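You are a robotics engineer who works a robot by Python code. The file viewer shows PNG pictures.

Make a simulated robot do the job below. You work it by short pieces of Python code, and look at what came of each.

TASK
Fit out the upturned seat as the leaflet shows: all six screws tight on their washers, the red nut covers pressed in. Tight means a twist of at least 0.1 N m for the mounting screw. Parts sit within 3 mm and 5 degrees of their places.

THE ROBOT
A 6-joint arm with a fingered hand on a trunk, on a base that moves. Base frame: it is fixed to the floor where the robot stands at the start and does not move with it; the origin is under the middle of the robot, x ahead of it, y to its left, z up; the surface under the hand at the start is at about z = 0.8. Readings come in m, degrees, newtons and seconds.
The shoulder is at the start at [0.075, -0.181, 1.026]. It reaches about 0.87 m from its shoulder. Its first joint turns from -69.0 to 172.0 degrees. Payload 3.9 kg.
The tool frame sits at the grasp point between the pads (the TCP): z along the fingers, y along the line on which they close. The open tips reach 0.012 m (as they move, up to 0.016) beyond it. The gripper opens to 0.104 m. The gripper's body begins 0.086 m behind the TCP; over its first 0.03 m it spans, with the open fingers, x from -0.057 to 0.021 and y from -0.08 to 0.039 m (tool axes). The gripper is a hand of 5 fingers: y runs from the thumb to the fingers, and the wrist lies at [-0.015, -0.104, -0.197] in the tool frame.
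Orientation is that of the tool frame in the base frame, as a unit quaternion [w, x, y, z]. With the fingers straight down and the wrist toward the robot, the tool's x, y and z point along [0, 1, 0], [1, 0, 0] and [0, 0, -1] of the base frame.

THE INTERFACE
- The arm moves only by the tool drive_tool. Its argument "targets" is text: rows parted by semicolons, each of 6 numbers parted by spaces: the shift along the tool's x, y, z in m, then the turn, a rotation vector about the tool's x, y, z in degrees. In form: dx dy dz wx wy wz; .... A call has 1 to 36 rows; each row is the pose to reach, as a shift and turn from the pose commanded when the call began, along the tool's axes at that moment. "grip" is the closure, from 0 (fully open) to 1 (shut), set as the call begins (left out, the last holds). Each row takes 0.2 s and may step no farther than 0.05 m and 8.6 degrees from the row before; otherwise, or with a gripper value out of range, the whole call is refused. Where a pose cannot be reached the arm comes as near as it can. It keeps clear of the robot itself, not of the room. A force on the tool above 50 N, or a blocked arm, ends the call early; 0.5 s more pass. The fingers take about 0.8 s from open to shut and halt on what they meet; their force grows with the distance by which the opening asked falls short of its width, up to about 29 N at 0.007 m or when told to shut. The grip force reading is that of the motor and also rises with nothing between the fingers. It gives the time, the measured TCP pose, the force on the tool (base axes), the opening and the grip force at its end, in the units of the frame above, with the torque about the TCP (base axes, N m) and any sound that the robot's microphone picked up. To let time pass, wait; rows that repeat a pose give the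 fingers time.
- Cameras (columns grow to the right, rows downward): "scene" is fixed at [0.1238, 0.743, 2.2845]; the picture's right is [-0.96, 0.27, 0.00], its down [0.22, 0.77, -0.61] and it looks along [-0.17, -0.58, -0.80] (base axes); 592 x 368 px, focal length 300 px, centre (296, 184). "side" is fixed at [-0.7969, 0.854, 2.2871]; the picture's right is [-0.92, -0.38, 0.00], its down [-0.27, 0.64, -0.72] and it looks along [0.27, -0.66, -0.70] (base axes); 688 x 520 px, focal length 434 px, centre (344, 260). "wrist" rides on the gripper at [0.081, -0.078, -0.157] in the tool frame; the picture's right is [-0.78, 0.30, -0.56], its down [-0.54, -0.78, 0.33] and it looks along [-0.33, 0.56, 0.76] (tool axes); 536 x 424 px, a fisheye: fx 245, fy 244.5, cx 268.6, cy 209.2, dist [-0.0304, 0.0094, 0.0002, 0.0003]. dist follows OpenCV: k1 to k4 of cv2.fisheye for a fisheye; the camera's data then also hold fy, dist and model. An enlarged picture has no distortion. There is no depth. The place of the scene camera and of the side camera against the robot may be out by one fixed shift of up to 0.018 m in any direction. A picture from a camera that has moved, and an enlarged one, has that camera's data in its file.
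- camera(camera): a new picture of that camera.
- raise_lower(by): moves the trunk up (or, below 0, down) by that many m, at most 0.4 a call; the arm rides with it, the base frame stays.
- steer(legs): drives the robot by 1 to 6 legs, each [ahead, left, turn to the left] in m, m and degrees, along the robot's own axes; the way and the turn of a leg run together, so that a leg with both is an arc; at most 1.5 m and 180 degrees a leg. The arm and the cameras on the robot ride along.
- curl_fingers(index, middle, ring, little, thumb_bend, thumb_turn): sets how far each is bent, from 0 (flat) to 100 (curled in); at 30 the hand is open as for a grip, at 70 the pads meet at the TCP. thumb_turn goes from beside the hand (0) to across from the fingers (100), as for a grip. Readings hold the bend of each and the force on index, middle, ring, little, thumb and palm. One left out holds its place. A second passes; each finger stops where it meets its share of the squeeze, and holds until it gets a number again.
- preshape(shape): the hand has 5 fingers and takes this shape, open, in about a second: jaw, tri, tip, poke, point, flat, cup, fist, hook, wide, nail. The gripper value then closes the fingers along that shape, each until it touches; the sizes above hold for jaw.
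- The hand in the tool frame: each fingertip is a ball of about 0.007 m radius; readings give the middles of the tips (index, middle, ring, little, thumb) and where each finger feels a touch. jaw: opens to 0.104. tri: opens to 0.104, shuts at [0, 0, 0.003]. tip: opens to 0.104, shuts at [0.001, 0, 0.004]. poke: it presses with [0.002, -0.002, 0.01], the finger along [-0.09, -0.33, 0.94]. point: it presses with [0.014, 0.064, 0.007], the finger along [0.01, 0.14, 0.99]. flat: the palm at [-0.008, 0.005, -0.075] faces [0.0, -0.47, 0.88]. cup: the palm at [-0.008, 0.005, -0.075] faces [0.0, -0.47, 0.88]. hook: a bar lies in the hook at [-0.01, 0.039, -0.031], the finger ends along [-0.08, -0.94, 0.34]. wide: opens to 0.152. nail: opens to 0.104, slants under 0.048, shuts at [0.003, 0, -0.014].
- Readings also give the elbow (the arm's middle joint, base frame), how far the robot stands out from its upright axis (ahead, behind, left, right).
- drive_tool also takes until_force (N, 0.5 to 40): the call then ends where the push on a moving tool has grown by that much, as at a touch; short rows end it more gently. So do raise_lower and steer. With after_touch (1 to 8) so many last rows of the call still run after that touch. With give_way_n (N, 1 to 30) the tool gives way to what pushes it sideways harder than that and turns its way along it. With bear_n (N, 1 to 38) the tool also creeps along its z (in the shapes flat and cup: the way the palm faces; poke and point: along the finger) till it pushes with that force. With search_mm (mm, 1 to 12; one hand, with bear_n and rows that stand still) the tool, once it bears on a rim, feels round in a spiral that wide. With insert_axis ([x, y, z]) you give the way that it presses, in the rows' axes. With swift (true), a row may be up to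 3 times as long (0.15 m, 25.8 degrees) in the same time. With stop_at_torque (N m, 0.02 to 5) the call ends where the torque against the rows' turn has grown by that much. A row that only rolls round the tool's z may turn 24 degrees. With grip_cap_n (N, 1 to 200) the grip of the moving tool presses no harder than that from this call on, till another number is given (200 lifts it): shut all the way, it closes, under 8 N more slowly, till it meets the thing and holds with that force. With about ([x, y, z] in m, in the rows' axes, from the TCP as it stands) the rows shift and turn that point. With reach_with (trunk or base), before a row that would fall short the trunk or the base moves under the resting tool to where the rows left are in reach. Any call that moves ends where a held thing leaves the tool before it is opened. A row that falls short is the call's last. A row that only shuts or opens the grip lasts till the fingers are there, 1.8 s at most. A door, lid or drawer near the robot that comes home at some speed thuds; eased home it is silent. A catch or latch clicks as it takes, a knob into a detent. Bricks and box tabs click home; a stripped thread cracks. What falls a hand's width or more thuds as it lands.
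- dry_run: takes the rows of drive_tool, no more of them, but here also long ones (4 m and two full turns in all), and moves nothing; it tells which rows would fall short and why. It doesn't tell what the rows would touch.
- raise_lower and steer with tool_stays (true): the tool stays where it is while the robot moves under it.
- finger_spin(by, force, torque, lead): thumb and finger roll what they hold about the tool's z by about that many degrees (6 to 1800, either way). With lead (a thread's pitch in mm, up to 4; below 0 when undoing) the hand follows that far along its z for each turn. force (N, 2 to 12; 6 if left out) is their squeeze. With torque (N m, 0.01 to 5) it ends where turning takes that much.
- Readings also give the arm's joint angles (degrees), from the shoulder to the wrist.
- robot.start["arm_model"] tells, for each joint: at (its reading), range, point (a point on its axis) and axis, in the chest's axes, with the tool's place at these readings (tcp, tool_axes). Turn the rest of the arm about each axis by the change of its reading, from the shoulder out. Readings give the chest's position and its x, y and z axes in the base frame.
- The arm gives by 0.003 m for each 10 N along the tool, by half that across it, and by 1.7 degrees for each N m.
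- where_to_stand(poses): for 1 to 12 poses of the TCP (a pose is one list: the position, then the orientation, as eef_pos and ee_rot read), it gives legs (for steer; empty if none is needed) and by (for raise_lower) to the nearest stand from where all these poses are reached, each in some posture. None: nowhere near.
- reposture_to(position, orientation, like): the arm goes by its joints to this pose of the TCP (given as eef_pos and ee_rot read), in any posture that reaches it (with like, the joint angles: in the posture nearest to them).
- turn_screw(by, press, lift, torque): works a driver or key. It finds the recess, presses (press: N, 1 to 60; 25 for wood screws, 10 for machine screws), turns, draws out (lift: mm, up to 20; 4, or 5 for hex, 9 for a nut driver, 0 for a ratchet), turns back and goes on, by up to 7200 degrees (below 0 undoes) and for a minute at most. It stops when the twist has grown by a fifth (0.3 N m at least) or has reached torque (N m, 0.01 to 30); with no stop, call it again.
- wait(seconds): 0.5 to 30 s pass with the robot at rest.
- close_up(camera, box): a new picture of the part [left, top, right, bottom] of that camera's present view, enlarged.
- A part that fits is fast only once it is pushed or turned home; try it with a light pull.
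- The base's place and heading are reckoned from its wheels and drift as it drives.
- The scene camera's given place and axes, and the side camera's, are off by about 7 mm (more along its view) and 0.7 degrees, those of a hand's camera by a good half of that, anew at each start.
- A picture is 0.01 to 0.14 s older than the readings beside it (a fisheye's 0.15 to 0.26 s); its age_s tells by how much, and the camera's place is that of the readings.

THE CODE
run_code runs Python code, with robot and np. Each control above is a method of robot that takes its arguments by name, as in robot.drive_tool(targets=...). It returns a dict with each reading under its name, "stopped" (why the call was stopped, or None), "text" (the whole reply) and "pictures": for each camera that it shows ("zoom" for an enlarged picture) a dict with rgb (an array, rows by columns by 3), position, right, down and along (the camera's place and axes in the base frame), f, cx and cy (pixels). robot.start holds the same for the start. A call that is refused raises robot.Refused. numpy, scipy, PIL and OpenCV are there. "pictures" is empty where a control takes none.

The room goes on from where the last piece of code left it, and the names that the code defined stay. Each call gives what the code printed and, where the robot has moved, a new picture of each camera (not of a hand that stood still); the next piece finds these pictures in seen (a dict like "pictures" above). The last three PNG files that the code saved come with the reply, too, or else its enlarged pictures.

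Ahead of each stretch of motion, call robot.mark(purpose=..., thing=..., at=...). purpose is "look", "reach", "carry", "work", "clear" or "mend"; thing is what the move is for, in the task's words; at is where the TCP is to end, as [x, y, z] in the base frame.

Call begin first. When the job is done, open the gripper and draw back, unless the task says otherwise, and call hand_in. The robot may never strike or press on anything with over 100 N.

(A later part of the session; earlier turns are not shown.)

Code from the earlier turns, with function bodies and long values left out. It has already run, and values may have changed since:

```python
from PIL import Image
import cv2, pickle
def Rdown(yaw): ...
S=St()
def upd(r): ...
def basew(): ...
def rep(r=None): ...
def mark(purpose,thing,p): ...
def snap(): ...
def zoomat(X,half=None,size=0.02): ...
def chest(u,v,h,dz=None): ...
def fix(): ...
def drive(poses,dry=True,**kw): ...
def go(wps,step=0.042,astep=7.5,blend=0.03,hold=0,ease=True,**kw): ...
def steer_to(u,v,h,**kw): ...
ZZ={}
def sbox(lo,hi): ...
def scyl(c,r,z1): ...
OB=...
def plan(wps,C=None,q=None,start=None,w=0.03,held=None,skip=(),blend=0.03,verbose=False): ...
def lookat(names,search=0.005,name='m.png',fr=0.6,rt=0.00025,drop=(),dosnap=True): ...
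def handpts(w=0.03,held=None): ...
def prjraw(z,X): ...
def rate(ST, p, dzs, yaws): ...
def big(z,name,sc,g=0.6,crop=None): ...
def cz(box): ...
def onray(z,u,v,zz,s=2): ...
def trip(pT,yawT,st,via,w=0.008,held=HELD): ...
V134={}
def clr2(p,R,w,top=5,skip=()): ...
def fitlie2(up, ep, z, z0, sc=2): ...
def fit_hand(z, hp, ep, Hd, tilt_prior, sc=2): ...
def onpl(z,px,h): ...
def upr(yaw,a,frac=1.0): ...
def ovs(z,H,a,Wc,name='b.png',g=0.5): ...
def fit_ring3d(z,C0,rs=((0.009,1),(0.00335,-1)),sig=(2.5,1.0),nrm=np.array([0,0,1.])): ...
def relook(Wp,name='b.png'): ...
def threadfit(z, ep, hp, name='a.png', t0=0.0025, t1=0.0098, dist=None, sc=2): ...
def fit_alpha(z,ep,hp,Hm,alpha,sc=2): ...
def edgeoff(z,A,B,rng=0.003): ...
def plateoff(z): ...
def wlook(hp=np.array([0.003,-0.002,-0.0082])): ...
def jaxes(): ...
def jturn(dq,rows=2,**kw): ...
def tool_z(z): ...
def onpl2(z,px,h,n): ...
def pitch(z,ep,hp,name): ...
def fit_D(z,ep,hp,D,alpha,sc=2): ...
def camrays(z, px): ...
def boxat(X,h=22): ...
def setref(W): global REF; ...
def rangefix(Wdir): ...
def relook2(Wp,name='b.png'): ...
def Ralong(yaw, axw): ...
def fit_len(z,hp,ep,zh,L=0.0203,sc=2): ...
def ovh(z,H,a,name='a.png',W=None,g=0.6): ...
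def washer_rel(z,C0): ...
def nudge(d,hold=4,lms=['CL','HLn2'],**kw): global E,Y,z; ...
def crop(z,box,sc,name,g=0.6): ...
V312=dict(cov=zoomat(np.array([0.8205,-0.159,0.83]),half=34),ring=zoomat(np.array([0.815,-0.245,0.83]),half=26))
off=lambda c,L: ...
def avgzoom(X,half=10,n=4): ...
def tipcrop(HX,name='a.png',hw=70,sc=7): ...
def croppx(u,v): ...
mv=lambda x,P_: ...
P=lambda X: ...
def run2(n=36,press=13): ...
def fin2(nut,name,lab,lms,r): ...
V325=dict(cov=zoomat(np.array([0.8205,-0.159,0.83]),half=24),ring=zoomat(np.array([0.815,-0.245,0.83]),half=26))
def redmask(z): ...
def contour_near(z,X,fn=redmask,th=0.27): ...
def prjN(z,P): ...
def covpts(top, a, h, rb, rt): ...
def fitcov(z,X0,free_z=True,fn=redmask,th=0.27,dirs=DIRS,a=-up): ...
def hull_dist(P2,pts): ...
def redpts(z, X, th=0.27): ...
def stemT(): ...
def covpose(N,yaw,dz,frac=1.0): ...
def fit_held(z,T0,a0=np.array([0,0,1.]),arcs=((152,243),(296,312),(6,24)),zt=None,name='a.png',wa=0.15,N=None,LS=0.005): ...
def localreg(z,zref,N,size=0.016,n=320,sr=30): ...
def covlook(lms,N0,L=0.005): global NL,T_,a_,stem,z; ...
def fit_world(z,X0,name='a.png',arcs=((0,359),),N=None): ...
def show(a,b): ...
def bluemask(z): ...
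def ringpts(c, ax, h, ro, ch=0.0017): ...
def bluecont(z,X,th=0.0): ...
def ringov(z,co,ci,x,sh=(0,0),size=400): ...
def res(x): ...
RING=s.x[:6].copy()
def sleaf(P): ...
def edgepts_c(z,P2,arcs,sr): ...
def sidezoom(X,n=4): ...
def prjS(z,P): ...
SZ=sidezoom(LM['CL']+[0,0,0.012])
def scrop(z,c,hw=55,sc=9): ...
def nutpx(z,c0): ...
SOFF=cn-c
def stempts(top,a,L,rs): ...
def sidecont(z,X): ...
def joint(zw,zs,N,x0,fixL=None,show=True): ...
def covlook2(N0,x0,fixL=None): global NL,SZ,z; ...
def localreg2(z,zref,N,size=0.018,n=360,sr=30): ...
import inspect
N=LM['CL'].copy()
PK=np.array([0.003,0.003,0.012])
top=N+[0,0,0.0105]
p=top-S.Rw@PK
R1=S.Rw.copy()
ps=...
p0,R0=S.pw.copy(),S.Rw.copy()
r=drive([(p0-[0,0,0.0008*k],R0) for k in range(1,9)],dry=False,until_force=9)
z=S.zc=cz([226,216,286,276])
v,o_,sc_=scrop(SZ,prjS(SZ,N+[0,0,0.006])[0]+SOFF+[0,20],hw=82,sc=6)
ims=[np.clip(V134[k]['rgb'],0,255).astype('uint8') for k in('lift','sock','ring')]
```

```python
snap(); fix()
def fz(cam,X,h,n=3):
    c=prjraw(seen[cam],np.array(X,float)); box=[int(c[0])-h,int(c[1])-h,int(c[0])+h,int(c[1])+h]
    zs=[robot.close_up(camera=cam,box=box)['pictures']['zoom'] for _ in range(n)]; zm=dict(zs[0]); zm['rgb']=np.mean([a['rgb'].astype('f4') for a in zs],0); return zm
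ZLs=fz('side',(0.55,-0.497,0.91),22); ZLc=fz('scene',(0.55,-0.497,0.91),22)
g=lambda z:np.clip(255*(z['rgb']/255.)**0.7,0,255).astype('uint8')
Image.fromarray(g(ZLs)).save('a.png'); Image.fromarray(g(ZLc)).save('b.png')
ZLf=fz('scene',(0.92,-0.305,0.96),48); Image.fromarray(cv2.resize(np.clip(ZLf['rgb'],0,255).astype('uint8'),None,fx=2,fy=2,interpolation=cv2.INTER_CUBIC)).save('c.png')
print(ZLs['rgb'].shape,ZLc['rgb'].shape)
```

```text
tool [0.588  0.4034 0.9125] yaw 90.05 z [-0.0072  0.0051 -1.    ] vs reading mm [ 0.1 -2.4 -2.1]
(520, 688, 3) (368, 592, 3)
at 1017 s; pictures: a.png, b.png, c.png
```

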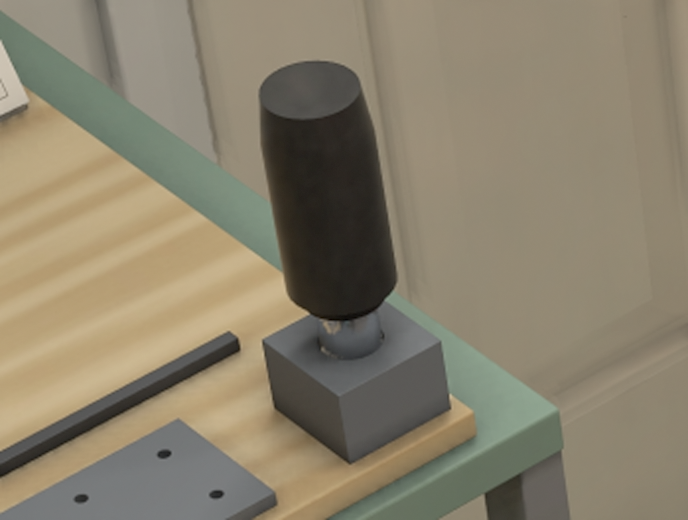

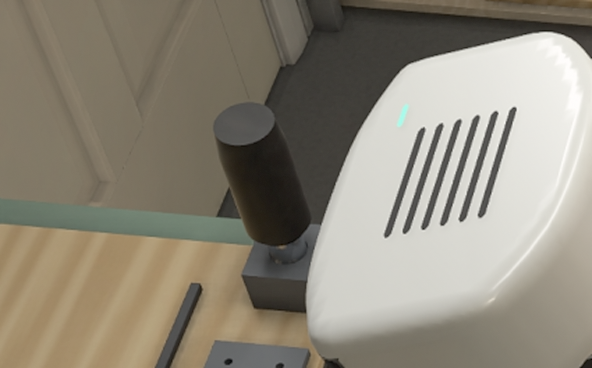

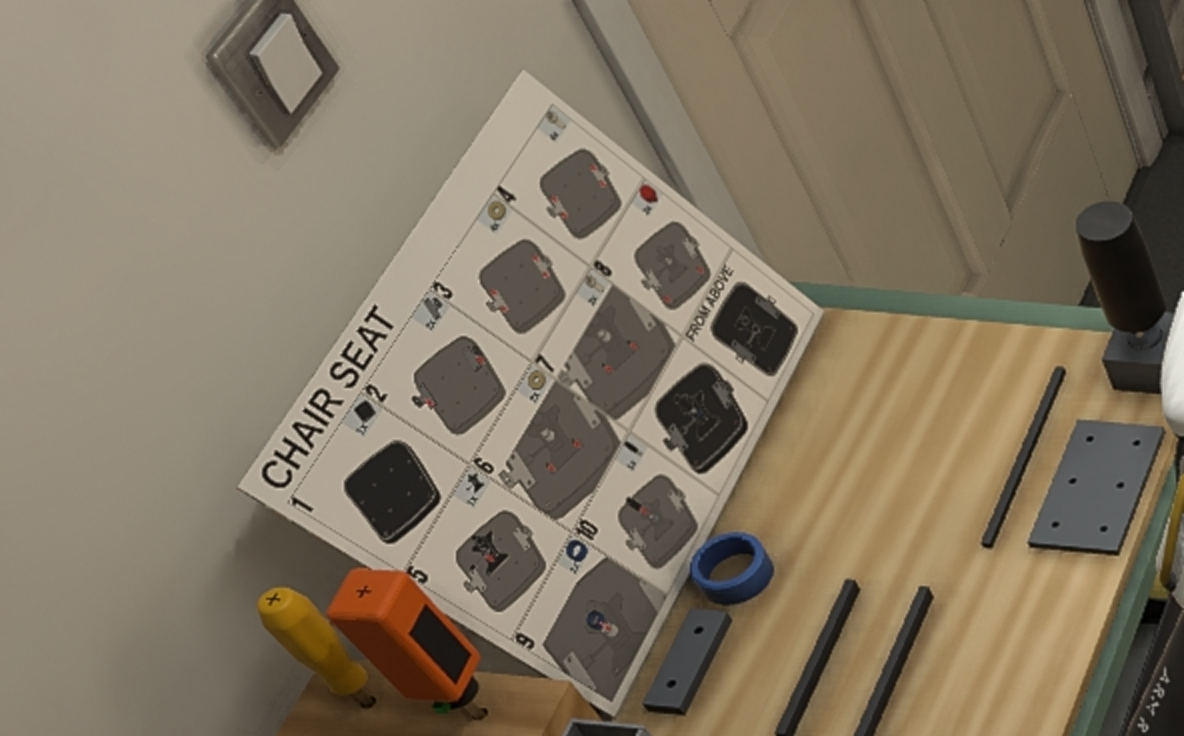

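```python
def lf(px,h,name):
    X=onray(ZLf,px[0]/2,px[1]/2,0.88); c=prjraw(seen['scene'],X)
    zs=[robot.close_up(camera='scene',box=[int(c[0])-h,int(c[1])-h,int(c[0])+h,int(c[1])+h])['pictures']['zoom']['rgb'].astype('f4') for _ in range(4)]
    im=np.clip(255*(np.mean(zs,0)/255)**0.7,0,255).astype('uint8'); im=cv2.resize(im,None,fx=2,fy=2,interpolation=cv2.INTER_CUBIC)
    Image.fromarray(im).rotate(-52,expand=True,resample=Image.BICUBIC).save(name)
lf((600,620),10,'a.png'); lf((655,510),10,'b.png'); lf((700,420),10,'c.png')
```

```text
Traceback (most recent call last):
  File "code587", line 2, in lf
    X=onray(ZLf,px[0]/2,px[1]/2,0.88); c=prjraw(seen['scene'],X)
  File "code209", line 3, in onray
    def onray(z,u,v,zz,s=2): o,d=rayw(z,u,v,s); return o+d*(zz-o[2])/d[2]
                                 ~~~~^^^^^^^^^
  File "code21", line 3, in rayw
    o,Rc=camw(z); c=np.array([((u+.5)/s-.5-z['cx'])/z['f'],((v+.5)/s-.5-z['cy'])/z['f'],1]); d=Rc@c; return o,d/np.linalg.norm(d)
         ~~~~^^^
  File "code30", line 34, in camw
    o,Rc=camnom(p); A,t=Tow(S.T[p['stand']]); d=VIEWS[p['view']].get('dv',np.zeros(6)) if 'view' in p else np.zeros(6)
                                ~^^^^^^^^^
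KeyError: 'stand'
at 1017 s; pictures: none, as the robot has not moved
```

```python
def lf(px,h,name):
    z=ZLf; d=np.array(z['along'])+np.array(z['right'])*(px[0]/2-z['cx'])/z['f']+np.array(z['down'])*(px[1]/2-z['cy'])/z['f']
    s=seen['scene']; k=d@s['along']; c=np.array([s['cx']+s['f']*d@s['right']/k,s['cy']+s['f']*d@s['down']/k])
    zs=[robot.close_up(camera='scene',box=[int(c[0])-h,int(c[1])-h,int(c[0])+h,int(c[1])+h])['pictures']['zoom']['rgb'].astype('f4') for _ in range(4)]
    im=np.clip(255*(np.mean(zs,0)/255)**0.7,0,255).astype('uint8'); im=cv2.resize(im,None,fx=2,fy=2,interpolation=cv2.INTER_CUBIC)
    Image.fromarray(im).rotate(-52,expand=True,resample=Image.BICUBIC).save(name)
lf((600,620),10,'a.png'); lf((655,510),10,'b.png'); lf((700,420),10,'c.png')
```

```text
at 1017 s; pictures: a.png, b.png, c.png
```

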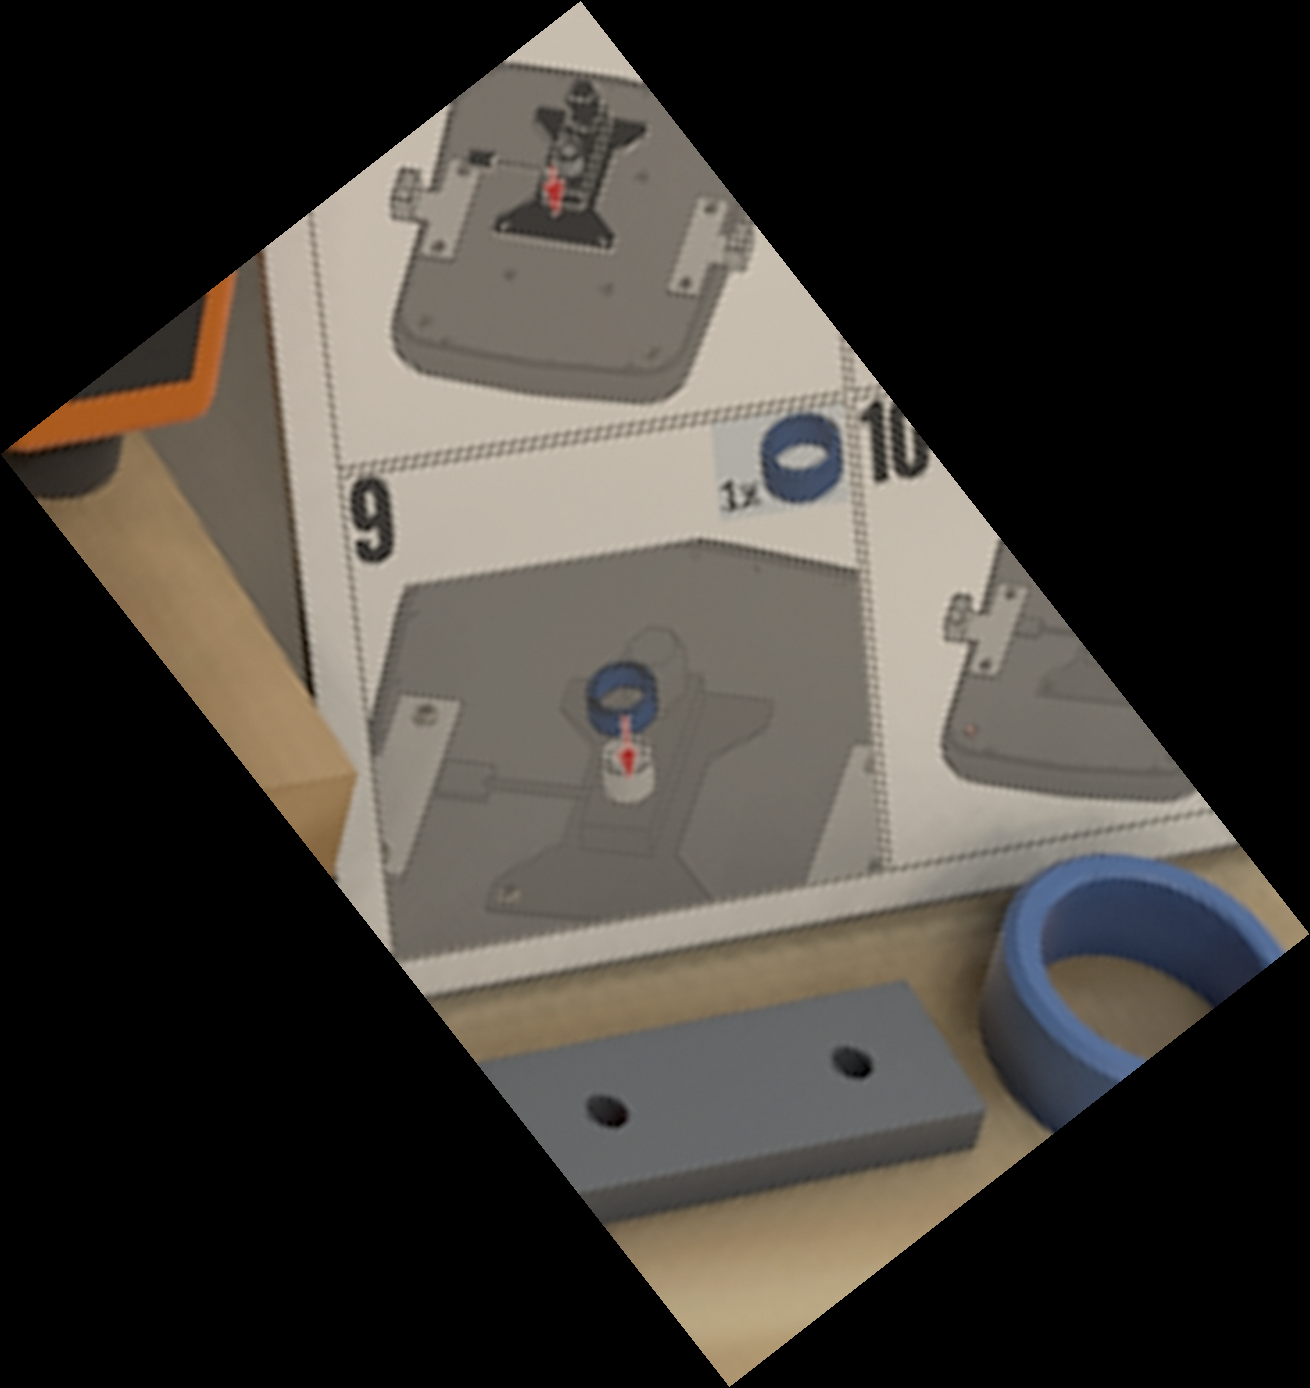

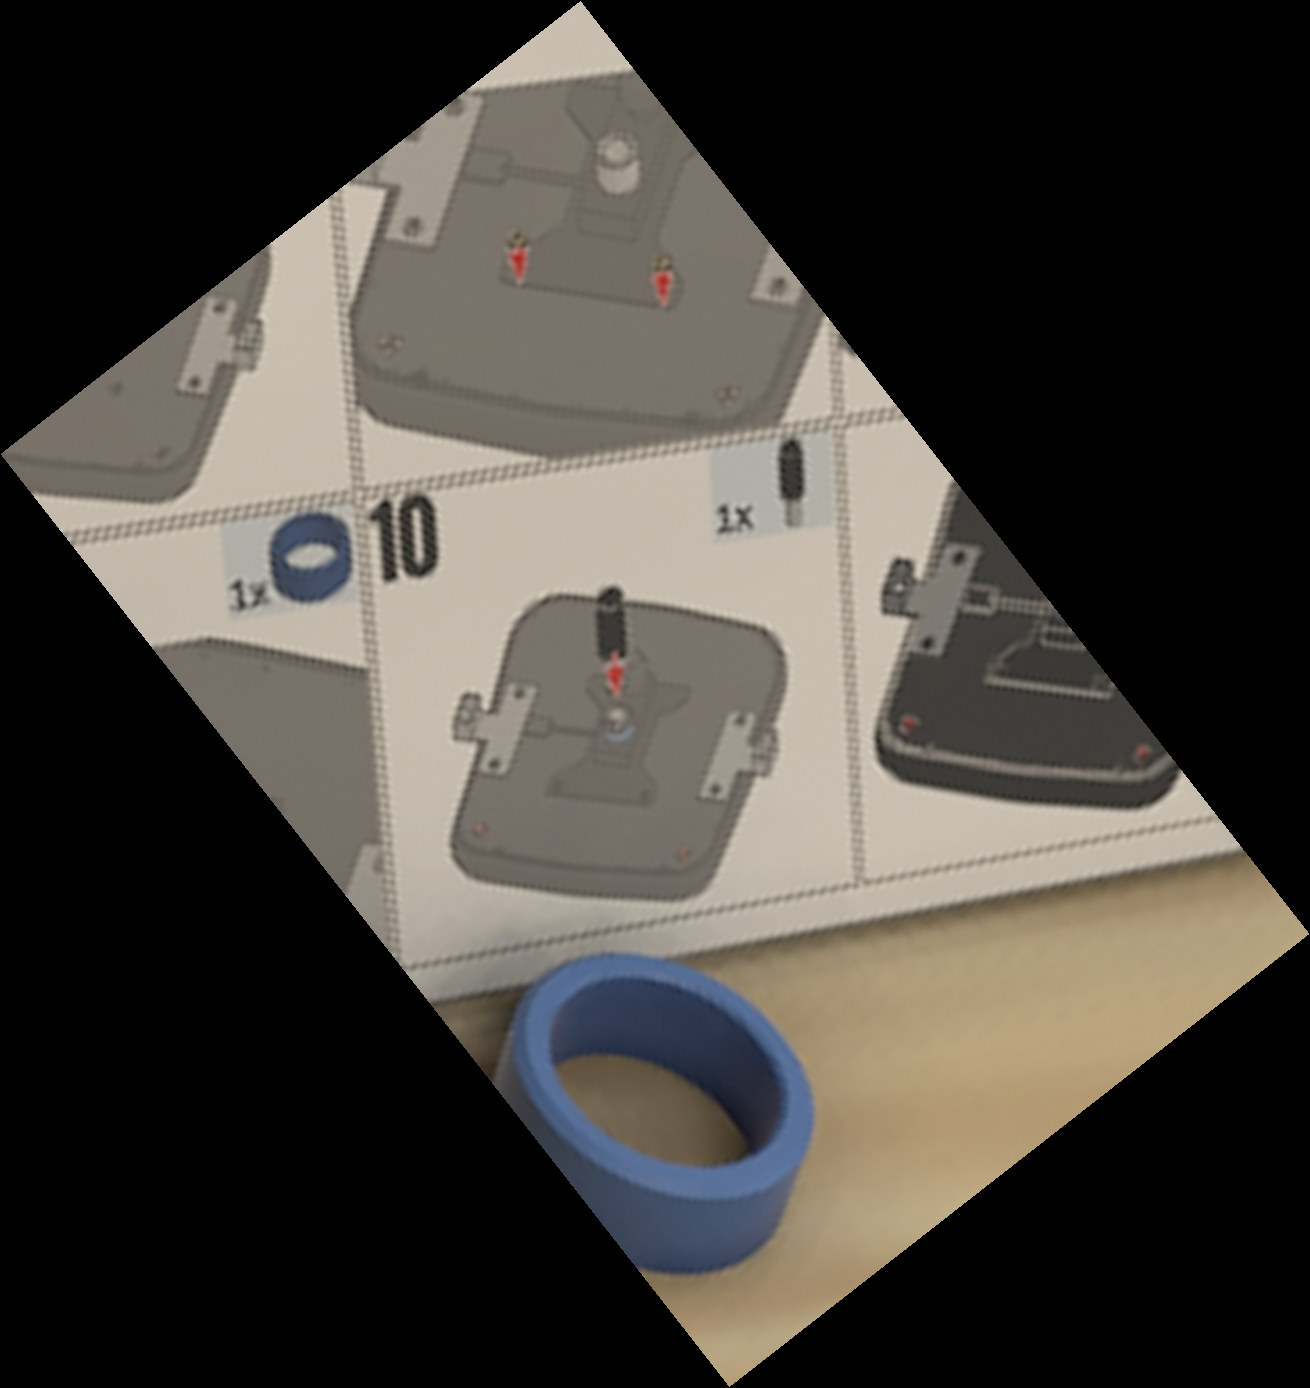

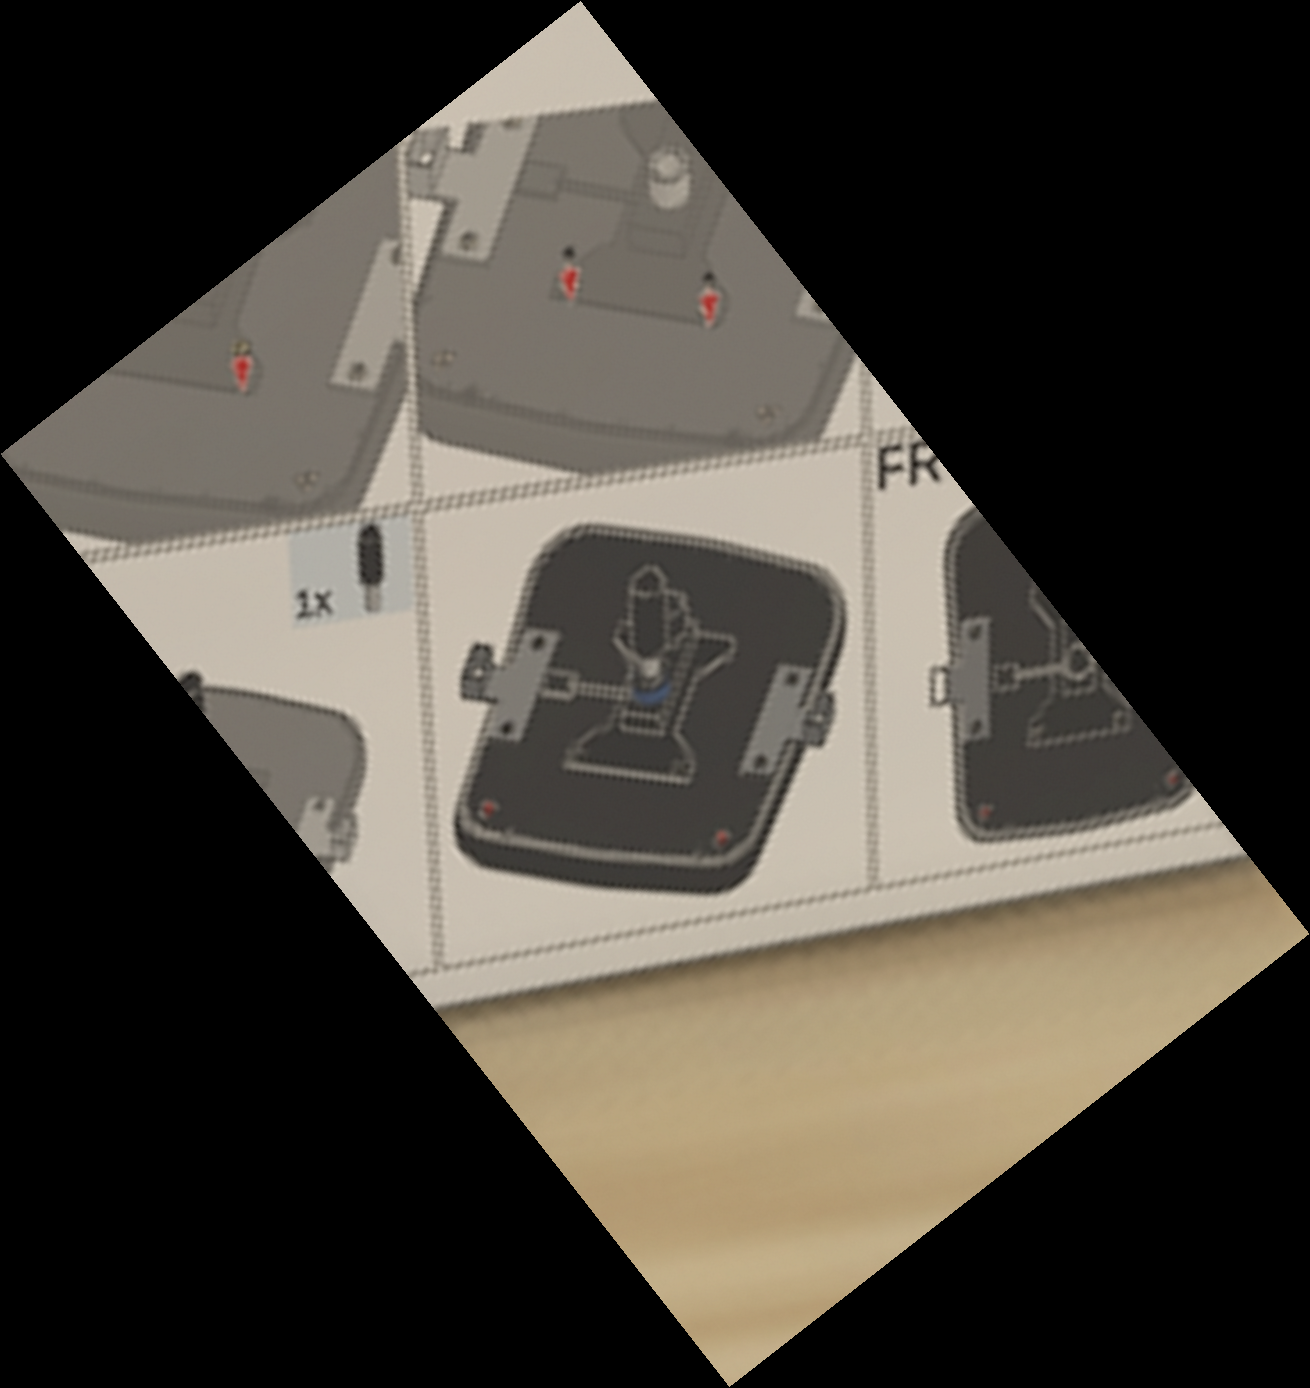

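```python
FORCE_NAIL=False
OB.pop('cov2',None)
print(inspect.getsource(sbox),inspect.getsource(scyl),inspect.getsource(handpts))
OB['covL']=scyl(0.582,0.4077,0.008,0.902) if 0 else OB['covR']
def tiphand(w,shape=None):
    if FORCE_NAIL:
        f=[('itip',(0.0035,w+0.007,-0.0134),0.007),('ttip',(0.003,-w-0.008,-0.015),0.0075),('iDIP',(0.0035,w+0.019,-0.023),0.009),('iPIP',(0.004,w+0.034,-0.0405),0.010),('tIP',(0.003,-w-0.033,-0.027),0.012),('tMCP',(0.003,-w-0.038,-0.06),0.014)]
    else:
        f=[('itip',(0.006,w+0.007,0.004),0.007),('ttip',(0.001,-w-0.007,0.003),0.0075),('iDIP',(0.006,w+0.012,-0.010),0.009),('iPIP',(0.006,w*0.6+0.030,-0.032),0.010),('tIP',(0.001,-w-0.017,-0.021),0.012),('tMCP',(0.001,-w*0.5-0.036,-0.05),0.014),
           ('mtip',(-0.011,w+0.007,0.004),0.007),('mDIP2',(-0.011,w+0.012,-0.010),0.009),('mPIP2',(-0.011,w*0.6+0.030,-0.032),0.010)]
    return f+[('iMCP',(0.004,0.028,-0.075),0.014),('rPIP',(-0.027,0.0217,-0.039),0.0095),('rDIP',(-0.027,-0.003,-0.038),0.009),('lPIP',(-0.042,0.012,-0.05),0.009),('lDIP',(-0.039,-0.006,-0.048),0.008),('lMCP',(-0.045,0.02,-0.085),0.013),
     ('tMC',(0.003,-0.040,-0.075),0.019),('tMC2',(0.0,-0.035,-0.098),0.021),('heel',(0.0,-0.058,-0.118),0.022),('heel2',(-0.03,-0.058,-0.118),0.022),('wr',(-0.015,-0.07,-0.15),0.043),('wr2',(-0.015,-0.104,-0.197),0.045),('cam',(0.078,-0.085,-0.165),0.03)]
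RC=np.array([RING[0],RING[1],0.8330])
for yw in(-30,-40,-50,-60,-70):
    R=Rdown(yw); print(yw,clr2(RC-R@[-0.002,0,0],R,0.034,skip=('ring','table')))
SOCK=np.array([0.785,0.232,0.953])
for yw in(-50,-30,0,30,60):
    R=Rdown(yw); print(yw,clr2(np.r_[SOCK[:2],0.940]-R@[-0.002,0,0],R,0.034,skip=('sock',)))
ST=np.array([(u,v,h) for u in(0.04,0.08,0.12,0.15) for v in(-0.12,-0.06,0,0.06,0.12) for h in(0,10,20,30,40,50)]+[tuple(basew())])
s_ring=rate(ST,RC,(0,0.05,0.13),[-50]); 
ys=[-50,-30,0,30,60]
s_sock=rate(ST,np.r_[SOCK[:2],0.94],(0,0.05),ys); s_sockH=rate(ST,np.r_[SOCK[:2],1.05],(0,0.06),ys)
yl=[-120,-90,-60,-30,0]
s_lift=rate(ST,(0.55,-0.497,0.955),(0,0.07,0.14),yl)
tot=np.min([s_ring[:,0],s_sock.max(1),s_sockH.max(1),s_lift.max(1)],0)
for i in list(np.argsort(-tot)[:8])+[-1]: print(ST[i].round(2),round(tot[i]),'ring',s_ring[i].round(),'sock',s_sock[i].round(),'high',s_sockH[i].round(),'lift',s_lift[i].round())
```

```text
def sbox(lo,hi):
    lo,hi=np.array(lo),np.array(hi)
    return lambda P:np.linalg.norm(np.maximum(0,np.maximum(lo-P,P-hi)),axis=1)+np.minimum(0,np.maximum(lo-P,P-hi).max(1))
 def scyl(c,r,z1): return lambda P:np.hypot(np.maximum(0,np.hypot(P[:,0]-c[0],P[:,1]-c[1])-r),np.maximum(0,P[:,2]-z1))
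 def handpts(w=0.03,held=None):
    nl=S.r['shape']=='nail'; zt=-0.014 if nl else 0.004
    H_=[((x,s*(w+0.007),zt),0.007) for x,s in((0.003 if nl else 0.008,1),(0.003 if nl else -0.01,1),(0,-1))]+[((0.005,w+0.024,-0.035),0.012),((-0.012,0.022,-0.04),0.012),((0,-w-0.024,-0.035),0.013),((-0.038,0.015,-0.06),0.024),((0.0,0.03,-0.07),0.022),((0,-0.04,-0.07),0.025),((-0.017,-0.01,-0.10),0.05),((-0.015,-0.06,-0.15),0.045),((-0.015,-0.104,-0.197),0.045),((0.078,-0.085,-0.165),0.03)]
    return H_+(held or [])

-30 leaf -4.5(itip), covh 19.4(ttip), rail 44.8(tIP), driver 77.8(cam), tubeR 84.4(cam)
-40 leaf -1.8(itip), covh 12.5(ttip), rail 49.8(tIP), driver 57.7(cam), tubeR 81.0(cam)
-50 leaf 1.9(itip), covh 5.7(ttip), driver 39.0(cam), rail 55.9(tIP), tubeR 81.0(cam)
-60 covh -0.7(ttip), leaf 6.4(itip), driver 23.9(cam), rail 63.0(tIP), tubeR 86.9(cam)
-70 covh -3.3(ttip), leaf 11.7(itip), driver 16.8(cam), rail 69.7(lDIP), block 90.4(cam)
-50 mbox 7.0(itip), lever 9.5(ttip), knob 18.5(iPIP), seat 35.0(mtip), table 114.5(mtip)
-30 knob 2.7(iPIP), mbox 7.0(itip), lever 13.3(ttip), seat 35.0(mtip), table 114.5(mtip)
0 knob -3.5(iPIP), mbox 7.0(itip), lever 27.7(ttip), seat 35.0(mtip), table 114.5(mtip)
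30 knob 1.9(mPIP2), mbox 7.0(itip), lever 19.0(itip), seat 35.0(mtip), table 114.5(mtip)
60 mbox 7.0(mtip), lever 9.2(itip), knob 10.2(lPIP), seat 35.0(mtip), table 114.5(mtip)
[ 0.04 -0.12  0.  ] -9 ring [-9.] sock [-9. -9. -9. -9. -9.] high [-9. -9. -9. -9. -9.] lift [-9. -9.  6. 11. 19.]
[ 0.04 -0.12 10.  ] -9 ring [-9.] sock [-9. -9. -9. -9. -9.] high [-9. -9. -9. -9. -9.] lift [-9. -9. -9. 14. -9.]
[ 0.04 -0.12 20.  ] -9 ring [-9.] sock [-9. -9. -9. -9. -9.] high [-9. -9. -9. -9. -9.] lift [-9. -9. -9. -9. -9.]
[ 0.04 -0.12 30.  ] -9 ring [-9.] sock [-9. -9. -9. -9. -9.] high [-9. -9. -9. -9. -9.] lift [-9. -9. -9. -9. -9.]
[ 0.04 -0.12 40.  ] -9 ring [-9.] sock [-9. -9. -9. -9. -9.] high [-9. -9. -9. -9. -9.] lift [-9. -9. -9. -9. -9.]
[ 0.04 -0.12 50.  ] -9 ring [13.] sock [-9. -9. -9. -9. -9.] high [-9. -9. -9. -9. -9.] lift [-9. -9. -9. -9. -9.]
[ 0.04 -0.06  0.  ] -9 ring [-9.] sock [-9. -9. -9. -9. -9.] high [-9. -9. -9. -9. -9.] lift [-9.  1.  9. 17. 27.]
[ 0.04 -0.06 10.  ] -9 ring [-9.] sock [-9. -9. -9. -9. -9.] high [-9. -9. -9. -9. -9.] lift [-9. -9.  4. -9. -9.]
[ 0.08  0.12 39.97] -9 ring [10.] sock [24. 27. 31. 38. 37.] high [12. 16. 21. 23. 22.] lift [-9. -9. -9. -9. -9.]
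at 1017 s; pictures: none, as the robot has not moved
```

```python
ST=np.array([(u,v,h) for u in(0.0,0.04,0.08,0.12,0.15) for v in(-0.18,-0.12,-0.06,0,0.06,0.12,0.17) for h in(-20,-10,0,10,20,30,40,50)]+[tuple(basew())])
s_ring=rate(ST,RC,(0,0.05,0.13),[-50]); 
ys=[-50,-30,0,30,60]
s_sock=rate(ST,np.r_[SOCK[:2],0.94],(0,0.05),ys); s_sockH=rate(ST,np.r_[SOCK[:2],1.05],(0,0.06),ys)
yl=[-120,-90,-60,-30,0,30]
s_lift=rate(ST,(0.55,-0.497,0.955),(0,0.07,0.14),yl)
def top_(tot,n=6):
    for i in list(np.argsort(-tot)[:n]): print(ST[i].round(2),round(tot[i]),'ring',s_ring[i].round(),'sock',s_sock[i].round(),'high',s_sockH[i].round(),'lift',s_lift[i].round())
    print()
top_(np.minimum(s_ring[:,0],s_sock[:,0]))
top_(np.minimum(s_ring[:,0],s_sock.max(1)))
top_(s_lift.max(1)); top_(s_sockH.max(1)); top_(np.minimum(s_lift.max(1),s_sockH.max(1))); top_(np.minimum(s_lift.max(1),s_ring[:,0]))
```

```text
[ 0.12  0.06 40.  ] 19 ring [20.] sock [19. 20. 23. 29. 35.] high [10. 15. 21. 22. 20.] lift [-9. -9. -9. -9. -9. -9.]
[ 0.15  0.17 30.  ] 15 ring [25.] sock [15. 16. 20. 28. 28.] high [ 6. 12. 16. 15. 13.] lift [-9. -9. -9. -9. -9. -9.]
[ 0.12  0.17 30.  ] 15 ring [15.] sock [17. 18. 23. 29. 31.] high [10. 15. 19. 19. 16.] lift [-9. -9. -9. -9. -9. -9.]
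[ 0.12  0.12 30.  ] 14 ring [27.] sock [14. 14. 17. 24. 30.] high [13. 13. 17. 22. 19.] lift [-9. -9. -9. -9. -9. -9.]
[ 0.15  0.12 30.  ] 11 ring [31.] sock [11. 12. 15. 21. 29.] high [ 8. 11. 14. 18. 15.] lift [-9. -9. -9. -9. -9. -9.]
[ 0.08  0.12 40.  ] 11 ring [11.] sock [22. 27. 31. 38. 37.] high [12. 17. 22. 23. 22.] lift [-9. -9. -9. -9. -9. -9.]

[ 0.15  0.12 30.  ] 29 ring [31.] sock [11. 12. 15. 21. 29.] high [ 8. 11. 14. 18. 15.] lift [-9. -9. -9. -9. -9. -9.]
[ 0.12  0.12 30.  ] 27 ring [27.] sock [14. 14. 17. 24. 30.] high [13. 13. 17. 22. 19.] lift [-9. -9. -9. -9. -9. -9.]
[ 0.08  0.   40.  ] 26 ring [30.] sock [-9. -9. 21. 26. 20.] high [-9. -9. 21. 26. 31.] lift [-9. -9. -9. -9. -9. -9.]
[ 0.15  0.17 30.  ] 25 ring [25.] sock [15. 16. 20. 28. 28.] high [ 6. 12. 16. 15. 13.] lift [-9. -9. -9. -9. -9. -9.]
[ 0.12  0.   40.  ] 25 ring [25.] sock [-9. 13. 18. 23. 29.] high [-9. 15. 18. 23. 25.] lift [-9. -9. -9. -9. -9. -9.]
[ 0.08 -0.06 50.  ] 24 ring [24.] sock [-9. -9. 20. 31. 22.] high [-9. -9. 27. 32. 34.] lift [-9. -9. -9. -9. -9. -9.]

[  0.08   0.12 -20.  ] 35 ring [-9.] sock [-9. -9. -9. -9. -9.] high [-9. -9. -9. -9. -9.] lift [-9. -9. 34. 35. -9. -9.]
[  0.12   0.17 -20.  ] 35 ring [-9.] sock [-9. -9. -9. -9. -9.] high [-9. -9. -9. -9. -9.] lift [-9.  6. 35. 31. -9. -9.]
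[  0.     0.06 -10.  ] 35 ring [-9.] sock [-9. -9. -9. -9. -9.] high [-9. -9. -9. -9. -9.] lift [-9. -9. 33. 35. 20. -9.]
[  0.12   0.17 -10.  ] 35 ring [-9.] sock [-9. -9. -9. -9. -9.] high [-9. -9. -9. -9. -9.] lift [-9. 23. 29. 35. 20. -9.]
[  0.04   0.12 -10.  ] 34 ring [-9.] sock [-9. -9. -9. -9. -9.] high [-9. -9. -9. -9. -9.] lift [-9. -9. 34. 33. -9. -9.]
[  0.04   0.06 -20.  ] 33 ring [-9.] sock [-9. -9. -9. -9. -9.] high [-9. -9. -9. -9. -9.] lift [-9. -9. 28. 33. 24. -9.]

[ 0.    0.12 40.  ] 38 ring [-9.] sock [-9. -9. 12. 13. -9.] high [ -9.  -9.  35.  38. -11.] lift [-9. -9. -9. -9. -9. -9.]
[ 0.    0.06 50.  ] 37 ring [-9.] sock [-9. -9. 20. 23. -9.] high [-9.  0. 35. 37. 23.] lift [-9. -9. -9. -9. -9. -9.]
[ 0.04  0.   50.  ] 35 ring [12.] sock [-9. -9. 26. 33.  3.] high [-9. -9. 33. 35. 34.] lift [-9. -9. -9. -9. -9. -9.]
[ 0.    0.17 40.  ] 34 ring [-9.] sock [-9. -9. 33. 29. -9.] high [-9. 30. 33. 34. 22.] lift [-9. -9. -9. -9. -9. -9.]
[ 0.04  0.06 40.  ] 34 ring [-9.] sock [-9. -9. 26. 32. -9.] high [-9. 12. 28. 34. 34.] lift [-9. -9. -9. -9. -9. -9.]
[ 0.08 -0.06 50.  ] 34 ring [24.] sock [-9. -9. 20. 31. 22.] high [-9. -9. 27. 32. 34.] lift [-9. -9. -9. -9. -9. -9.]

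[ 0.08  0.17 10.  ] 9 ring [-9.] sock [-9. -9.  3. -9. -9.] high [-9. -9.  4.  9. -9.] lift [ 8. 18. -9. -9. -9. -9.]
[ 0.08  0.17 20.  ] 6 ring [-9.] sock [-9. 11. 14. 20.  9.] high [-9. 10. 14. 20. 25.] lift [ 6. -9. -9. -9. -9. -9.]
[ 0.08  0.12 10.  ] 5 ring [-9.] sock [-9. -9. -9. -9. -9.] high [-9. -9.  1.  5. -9.] lift [ 1. 11. -9. -9. -9.  8.]
[ 0.12  0.17 10.  ] 3 ring [-9.] sock [-9.  0.  2.  8. 13.] high [-9. -9.  1.  7. 13.] lift [  3.  -9.  -9.  -9.  -9. -10.]
[ 0.04  0.12 20.  ] 2 ring [-9.] sock [-9. -9. -9. -9. -9.] high [-9. -9.  5. 12. -9.] lift [ 2. -9. -9. -9. -9. -9.]
[ 0.15  0.17 10.  ] 2 ring [-9.] sock [-9. -9. -9.  5. 12.] high [-9. -9. -9.  4. 11.] lift [ 2. -9. -9. -9. -9. -9.]

[  0.    -0.18 -20.  ] -9 ring [-9.] sock [-9. -9. -9. -9. -9.] high [-9. -9. -9. -9. -9.] lift [-9.  1.  1.  4. 11. 17.]
[  0.    -0.18 -10.  ] -9 ring [-9.] sock [-9. -9. -9. -9. -9.] high [-9. -9. -9. -9. -9.] lift [-9.  9. 11. 15. 18. 14.]
[ 0.   -0.18  0.  ] -9 ring [-9.] sock [-9. -9. -9. -9. -9.] high [-9. -9. -9. -9. -9.] lift [-9.  2. 10. 14. 16. 16.]
[ 0.   -0.18 10.  ] -9 ring [-9.] sock [-9. -9. -9. -9. -9.] high [-9. -9. -9. -9. -9.] lift [-9. -9.  2.  9. 22. 24.]
[ 0.   -0.18 20.  ] -9 ring [-9.] sock [-9. -9. -9. -9. -9.] high [-9. -9. -9. -9. -9.] lift [-9. -9. -9.  5. -9. -9.]
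[ 0.   -0.18 30.  ] -9 ring [-9.] sock [-9. -9. -9. -9. -9.] high [-9. -9. -9. -9. -9.] lift [-9. -9. -9. -9. -9. -9.]

at 1017 s; pictures: none, as the robot has not moved
```

```python
OB['covL']=scyl((0.582,0.4077),0.008,0.902)
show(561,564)
YR=-50; RR=Rdown(YR); PR=RC-RR@[-0.002,0,0]
p0,R0=S.pw.copy(),S.Rw.copy()
wps=[(p0+[0.002,-0.004,0.035],R0),(np.array([0.645,0.31,0.975]),Rdown(65)),(np.array([0.705,0.10,0.995]),Rdown(12)),(np.array([0.755,-0.10,0.975]),Rdown(-30)),(PR+[-0.012,0,0.06],RR),(PR+[0,0,0.03],RR),(PR,RR)]
print(plan(wps,w=0.034,skip=('ring','covL','table')))
```

```text
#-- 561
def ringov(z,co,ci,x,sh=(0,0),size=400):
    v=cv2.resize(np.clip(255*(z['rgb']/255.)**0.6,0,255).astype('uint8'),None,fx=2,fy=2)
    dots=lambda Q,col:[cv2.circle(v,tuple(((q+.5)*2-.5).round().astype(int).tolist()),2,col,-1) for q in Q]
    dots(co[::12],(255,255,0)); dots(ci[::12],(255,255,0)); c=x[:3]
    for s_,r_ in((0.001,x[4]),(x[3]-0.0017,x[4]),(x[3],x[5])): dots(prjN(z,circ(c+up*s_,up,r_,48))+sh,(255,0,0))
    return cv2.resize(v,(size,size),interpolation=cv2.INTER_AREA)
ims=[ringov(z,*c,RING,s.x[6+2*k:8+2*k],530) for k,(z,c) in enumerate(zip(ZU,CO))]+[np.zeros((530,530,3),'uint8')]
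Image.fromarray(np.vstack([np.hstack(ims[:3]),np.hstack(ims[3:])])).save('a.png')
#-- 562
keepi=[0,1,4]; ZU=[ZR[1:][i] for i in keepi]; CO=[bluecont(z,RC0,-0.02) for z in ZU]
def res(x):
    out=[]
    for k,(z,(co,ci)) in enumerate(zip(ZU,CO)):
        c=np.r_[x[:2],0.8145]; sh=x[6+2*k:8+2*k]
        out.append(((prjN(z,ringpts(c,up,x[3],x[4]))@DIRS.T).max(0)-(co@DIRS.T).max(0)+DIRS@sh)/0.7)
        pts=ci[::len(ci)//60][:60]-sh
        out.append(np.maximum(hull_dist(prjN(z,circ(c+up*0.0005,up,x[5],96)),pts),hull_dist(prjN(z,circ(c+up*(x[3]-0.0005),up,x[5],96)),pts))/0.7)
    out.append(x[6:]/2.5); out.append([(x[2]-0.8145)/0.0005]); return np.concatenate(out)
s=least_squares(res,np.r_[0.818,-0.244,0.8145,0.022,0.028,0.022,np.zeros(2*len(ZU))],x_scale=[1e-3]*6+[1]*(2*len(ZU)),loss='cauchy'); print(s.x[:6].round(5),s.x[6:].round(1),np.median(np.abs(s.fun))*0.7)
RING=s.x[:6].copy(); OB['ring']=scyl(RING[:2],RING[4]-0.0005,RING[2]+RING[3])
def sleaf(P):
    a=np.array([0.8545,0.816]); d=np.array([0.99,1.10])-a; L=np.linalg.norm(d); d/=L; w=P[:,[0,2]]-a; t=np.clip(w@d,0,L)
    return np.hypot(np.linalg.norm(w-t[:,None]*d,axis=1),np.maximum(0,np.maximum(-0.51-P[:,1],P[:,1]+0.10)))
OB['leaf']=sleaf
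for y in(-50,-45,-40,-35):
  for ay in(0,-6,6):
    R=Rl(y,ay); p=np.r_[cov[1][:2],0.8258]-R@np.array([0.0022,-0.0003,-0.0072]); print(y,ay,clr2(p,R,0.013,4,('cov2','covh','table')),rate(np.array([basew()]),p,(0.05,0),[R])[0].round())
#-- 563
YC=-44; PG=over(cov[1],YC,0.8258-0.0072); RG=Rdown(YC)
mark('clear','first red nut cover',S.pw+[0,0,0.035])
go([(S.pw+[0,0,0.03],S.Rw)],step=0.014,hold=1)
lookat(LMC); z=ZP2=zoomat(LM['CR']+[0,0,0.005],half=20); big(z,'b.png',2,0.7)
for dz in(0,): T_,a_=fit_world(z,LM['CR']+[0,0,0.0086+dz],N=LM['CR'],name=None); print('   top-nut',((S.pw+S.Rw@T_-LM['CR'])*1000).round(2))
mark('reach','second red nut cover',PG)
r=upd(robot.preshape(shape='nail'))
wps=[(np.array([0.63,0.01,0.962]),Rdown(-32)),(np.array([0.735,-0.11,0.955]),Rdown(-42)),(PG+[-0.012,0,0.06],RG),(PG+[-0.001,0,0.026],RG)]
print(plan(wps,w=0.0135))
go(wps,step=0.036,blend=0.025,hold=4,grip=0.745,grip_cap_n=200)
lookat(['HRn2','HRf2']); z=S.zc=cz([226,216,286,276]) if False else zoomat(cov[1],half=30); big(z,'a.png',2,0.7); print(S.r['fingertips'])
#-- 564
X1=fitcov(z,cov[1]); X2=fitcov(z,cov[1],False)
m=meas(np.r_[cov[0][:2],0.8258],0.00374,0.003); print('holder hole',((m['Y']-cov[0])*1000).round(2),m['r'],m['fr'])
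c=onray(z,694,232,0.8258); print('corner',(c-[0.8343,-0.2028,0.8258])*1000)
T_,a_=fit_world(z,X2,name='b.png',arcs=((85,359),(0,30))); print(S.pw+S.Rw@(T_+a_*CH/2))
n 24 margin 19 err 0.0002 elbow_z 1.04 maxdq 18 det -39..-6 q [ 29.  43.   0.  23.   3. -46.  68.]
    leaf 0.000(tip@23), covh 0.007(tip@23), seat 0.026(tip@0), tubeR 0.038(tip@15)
at 1017 s; pictures: none, as the robot has not moved
```

```python
stE=(0.125,0.12,30)
ST=np.array([stE,(0.13,0.10,32),(0.13,0.12,32),(0.12,0.09,34),(0.14,0.12,32)])
print(rate(ST,RC,(0,0.05,0.13),[-50,-55]).round(), rate(ST,np.r_[SOCK[:2],0.94],(0,0.05),[-50,0,30,45,60,75]).round())
stE=(0.125,0.10,32)
pT=np.array([0.685,0.12,0.995]); yT=20
wps=trip(pT,yT,stE,[(p0+[0.002,-0.004,0.035],R0)],w=0.0,held=None)
qT=S.planq.copy(); C=chest(*stE)
w2=[(np.array([0.755,-0.10,0.975]),Rdown(-30)),(PR+[-0.012,0,0.06],RR),(PR+[0,0,0.03],RR),(PR,RR)]
print(plan(w2,C=C,q=qT,start=(pT,Rdown(yT)),w=0.034,skip=('ring','table')))
```

```text
[[29. 28.]
 [33. 30.]
 [30. 31.]
 [32. 30.]
 [28. 31.]] [[13. 17. 23. 27. 30. 29.]
 [13. 17. 23. 26. 30. 30.]
 [15. 19. 25. 29. 32. 28.]
 [15. 19. 25. 28. 31. 31.]
 [14. 18. 25. 28. 31. 27.]]
[0.632 0.22  0.995] 28 n 11 margin 19 err 0.0001 elbow_z 1.02 maxdq 7 det -39..-23 q [ 15.   8.   0. 113.   0. -92.  13.]
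    covL 0.017(tip@0), seat 0.025(tip@0), table 0.105(tip@0), shelf1 0.109(hand7@0)
   steer seat 0.091(tip@3), mbox 0.102(tip@7), sock 0.114(hand3@6), covR 0.127(tip@11)
n 14 margin 24 err 0.0001 elbow_z 1.02 maxdq 13 det -25..-20 q [ 22.  35.   0.  47.  -3. -60.  72.]
    leaf 0.000(tip@13), covh 0.007(tip@13), tubeR 0.037(tip@4), driver 0.039(hand12@12)
at 1017 s; pictures: none, as the robot has not moved
```

```python
mark('clear','second red nut cover',p0+[0.002,-0.004,0.035])
go(wps,step=0.04,blend=0.025)
mark('reach','blue ring',PR)
steer_to(*stE)
r=upd(robot.preshape(shape='tri')); rep(); print(r['fingertips'])
lookat(['HRn2','HRf2','HLn2','HLf2','HMR2','HML2'],search=0.008)
ZS1=zoomat(SOCK-[0,0,0.012],half=45); big(ZS1,'a.png',2,0.7)
SZ=sidezoom(N+[0,0,0.012]); v,o_,sc_=scrop(SZ,prjS(SZ,N+[0,0,0.006])[0]+SOFF+[0,20],hw=82,sc=6); Image.fromarray(v).save('b.png')
```

```text
t 1019.9 stopped: None | tcp [0.6308 0.2202 0.999 ] yaw 27.7 z [ 0.005 -0.004 -1.   ] F [0.2, 0.1, -0.2] T [-0.02, -0.02, -0.02] w 0.0001 gf 0.1 ff [0.0, 0.0, 0.0, 0.0, 0.1, 0.0] q [ 16.   6.   0. 114.  -2. -93.  12.] 
t 1021.7 stopped: None | tcp [0.6836 0.1231 0.9972] yaw 19.9 z [ 0.003 -0.003 -1.   ] F [-0.4, -0.1, -0.4] T [-0.03, -0.02, 0.02] w 0.0001 gf 0.2 ff [0.1, 0.1, 0.0, 0.0, 0.1, 0.0] q [ 16.   6.   0. 114.  -2. -93.  12.] 
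base [ 0.1281  0.0979 32.0658]
t 1022.6 stopped: None | tcp [0.6837 0.1228 0.997 ] yaw 19.9 z [ 0.003 -0.003 -1.   ] F [0.2, -0.2, -0.5] T [-0.03, -0.02, 0.04] w 0.0954 gf 0.0 ff [0.0, 0.0, 0.0, 0.0, 0.0, 0.0] q [ 16.   6.   0. 114.  -2. -93.  12.] 
[[0.0064, 0.0572, 0.0031], [-0.0096, 0.053, 0.0041], [-0.0249, -0.0069, -0.0552], [-0.0367, -0.0094, -0.0615], [0.0001, -0.0571, 0.0021]]
HLn2 [-1.6 -1.1] r4.28 f0.39 | HLf2 [-1.2 -1.6] r4.05 f0.31 | HMR2 [0.1 0.3] r4.33 f0.88 | HML2 [-2.3  2.7] r4.37 f0.86 | 
used ['HMR2', 'HML2'] | cmd [0.6836 0.1231 0.9972]
dc [0.24 6.8  2.71 3.98 7.11 2.93] sd [0.36 0.31 0.6  0.73 0.66 0.87] rms mm 0.05 tips [2.  0.8 1. ] T [ 1.4 -3.9 -0.  -0.   0.  16.3]
 view 351 dv [-0.01  0.02 -0.01  0.09  0.02 -0.14] rms 0.00 2
tool [0.6843 0.1221 0.9971] yaw 19.83 z [ 0.0046 -0.0012 -1.    ] vs reading mm [ 0.8 -0.4  0.1]
at 1023 s; pictures: scene, wrist, side, m.png, a.png, b.png
```

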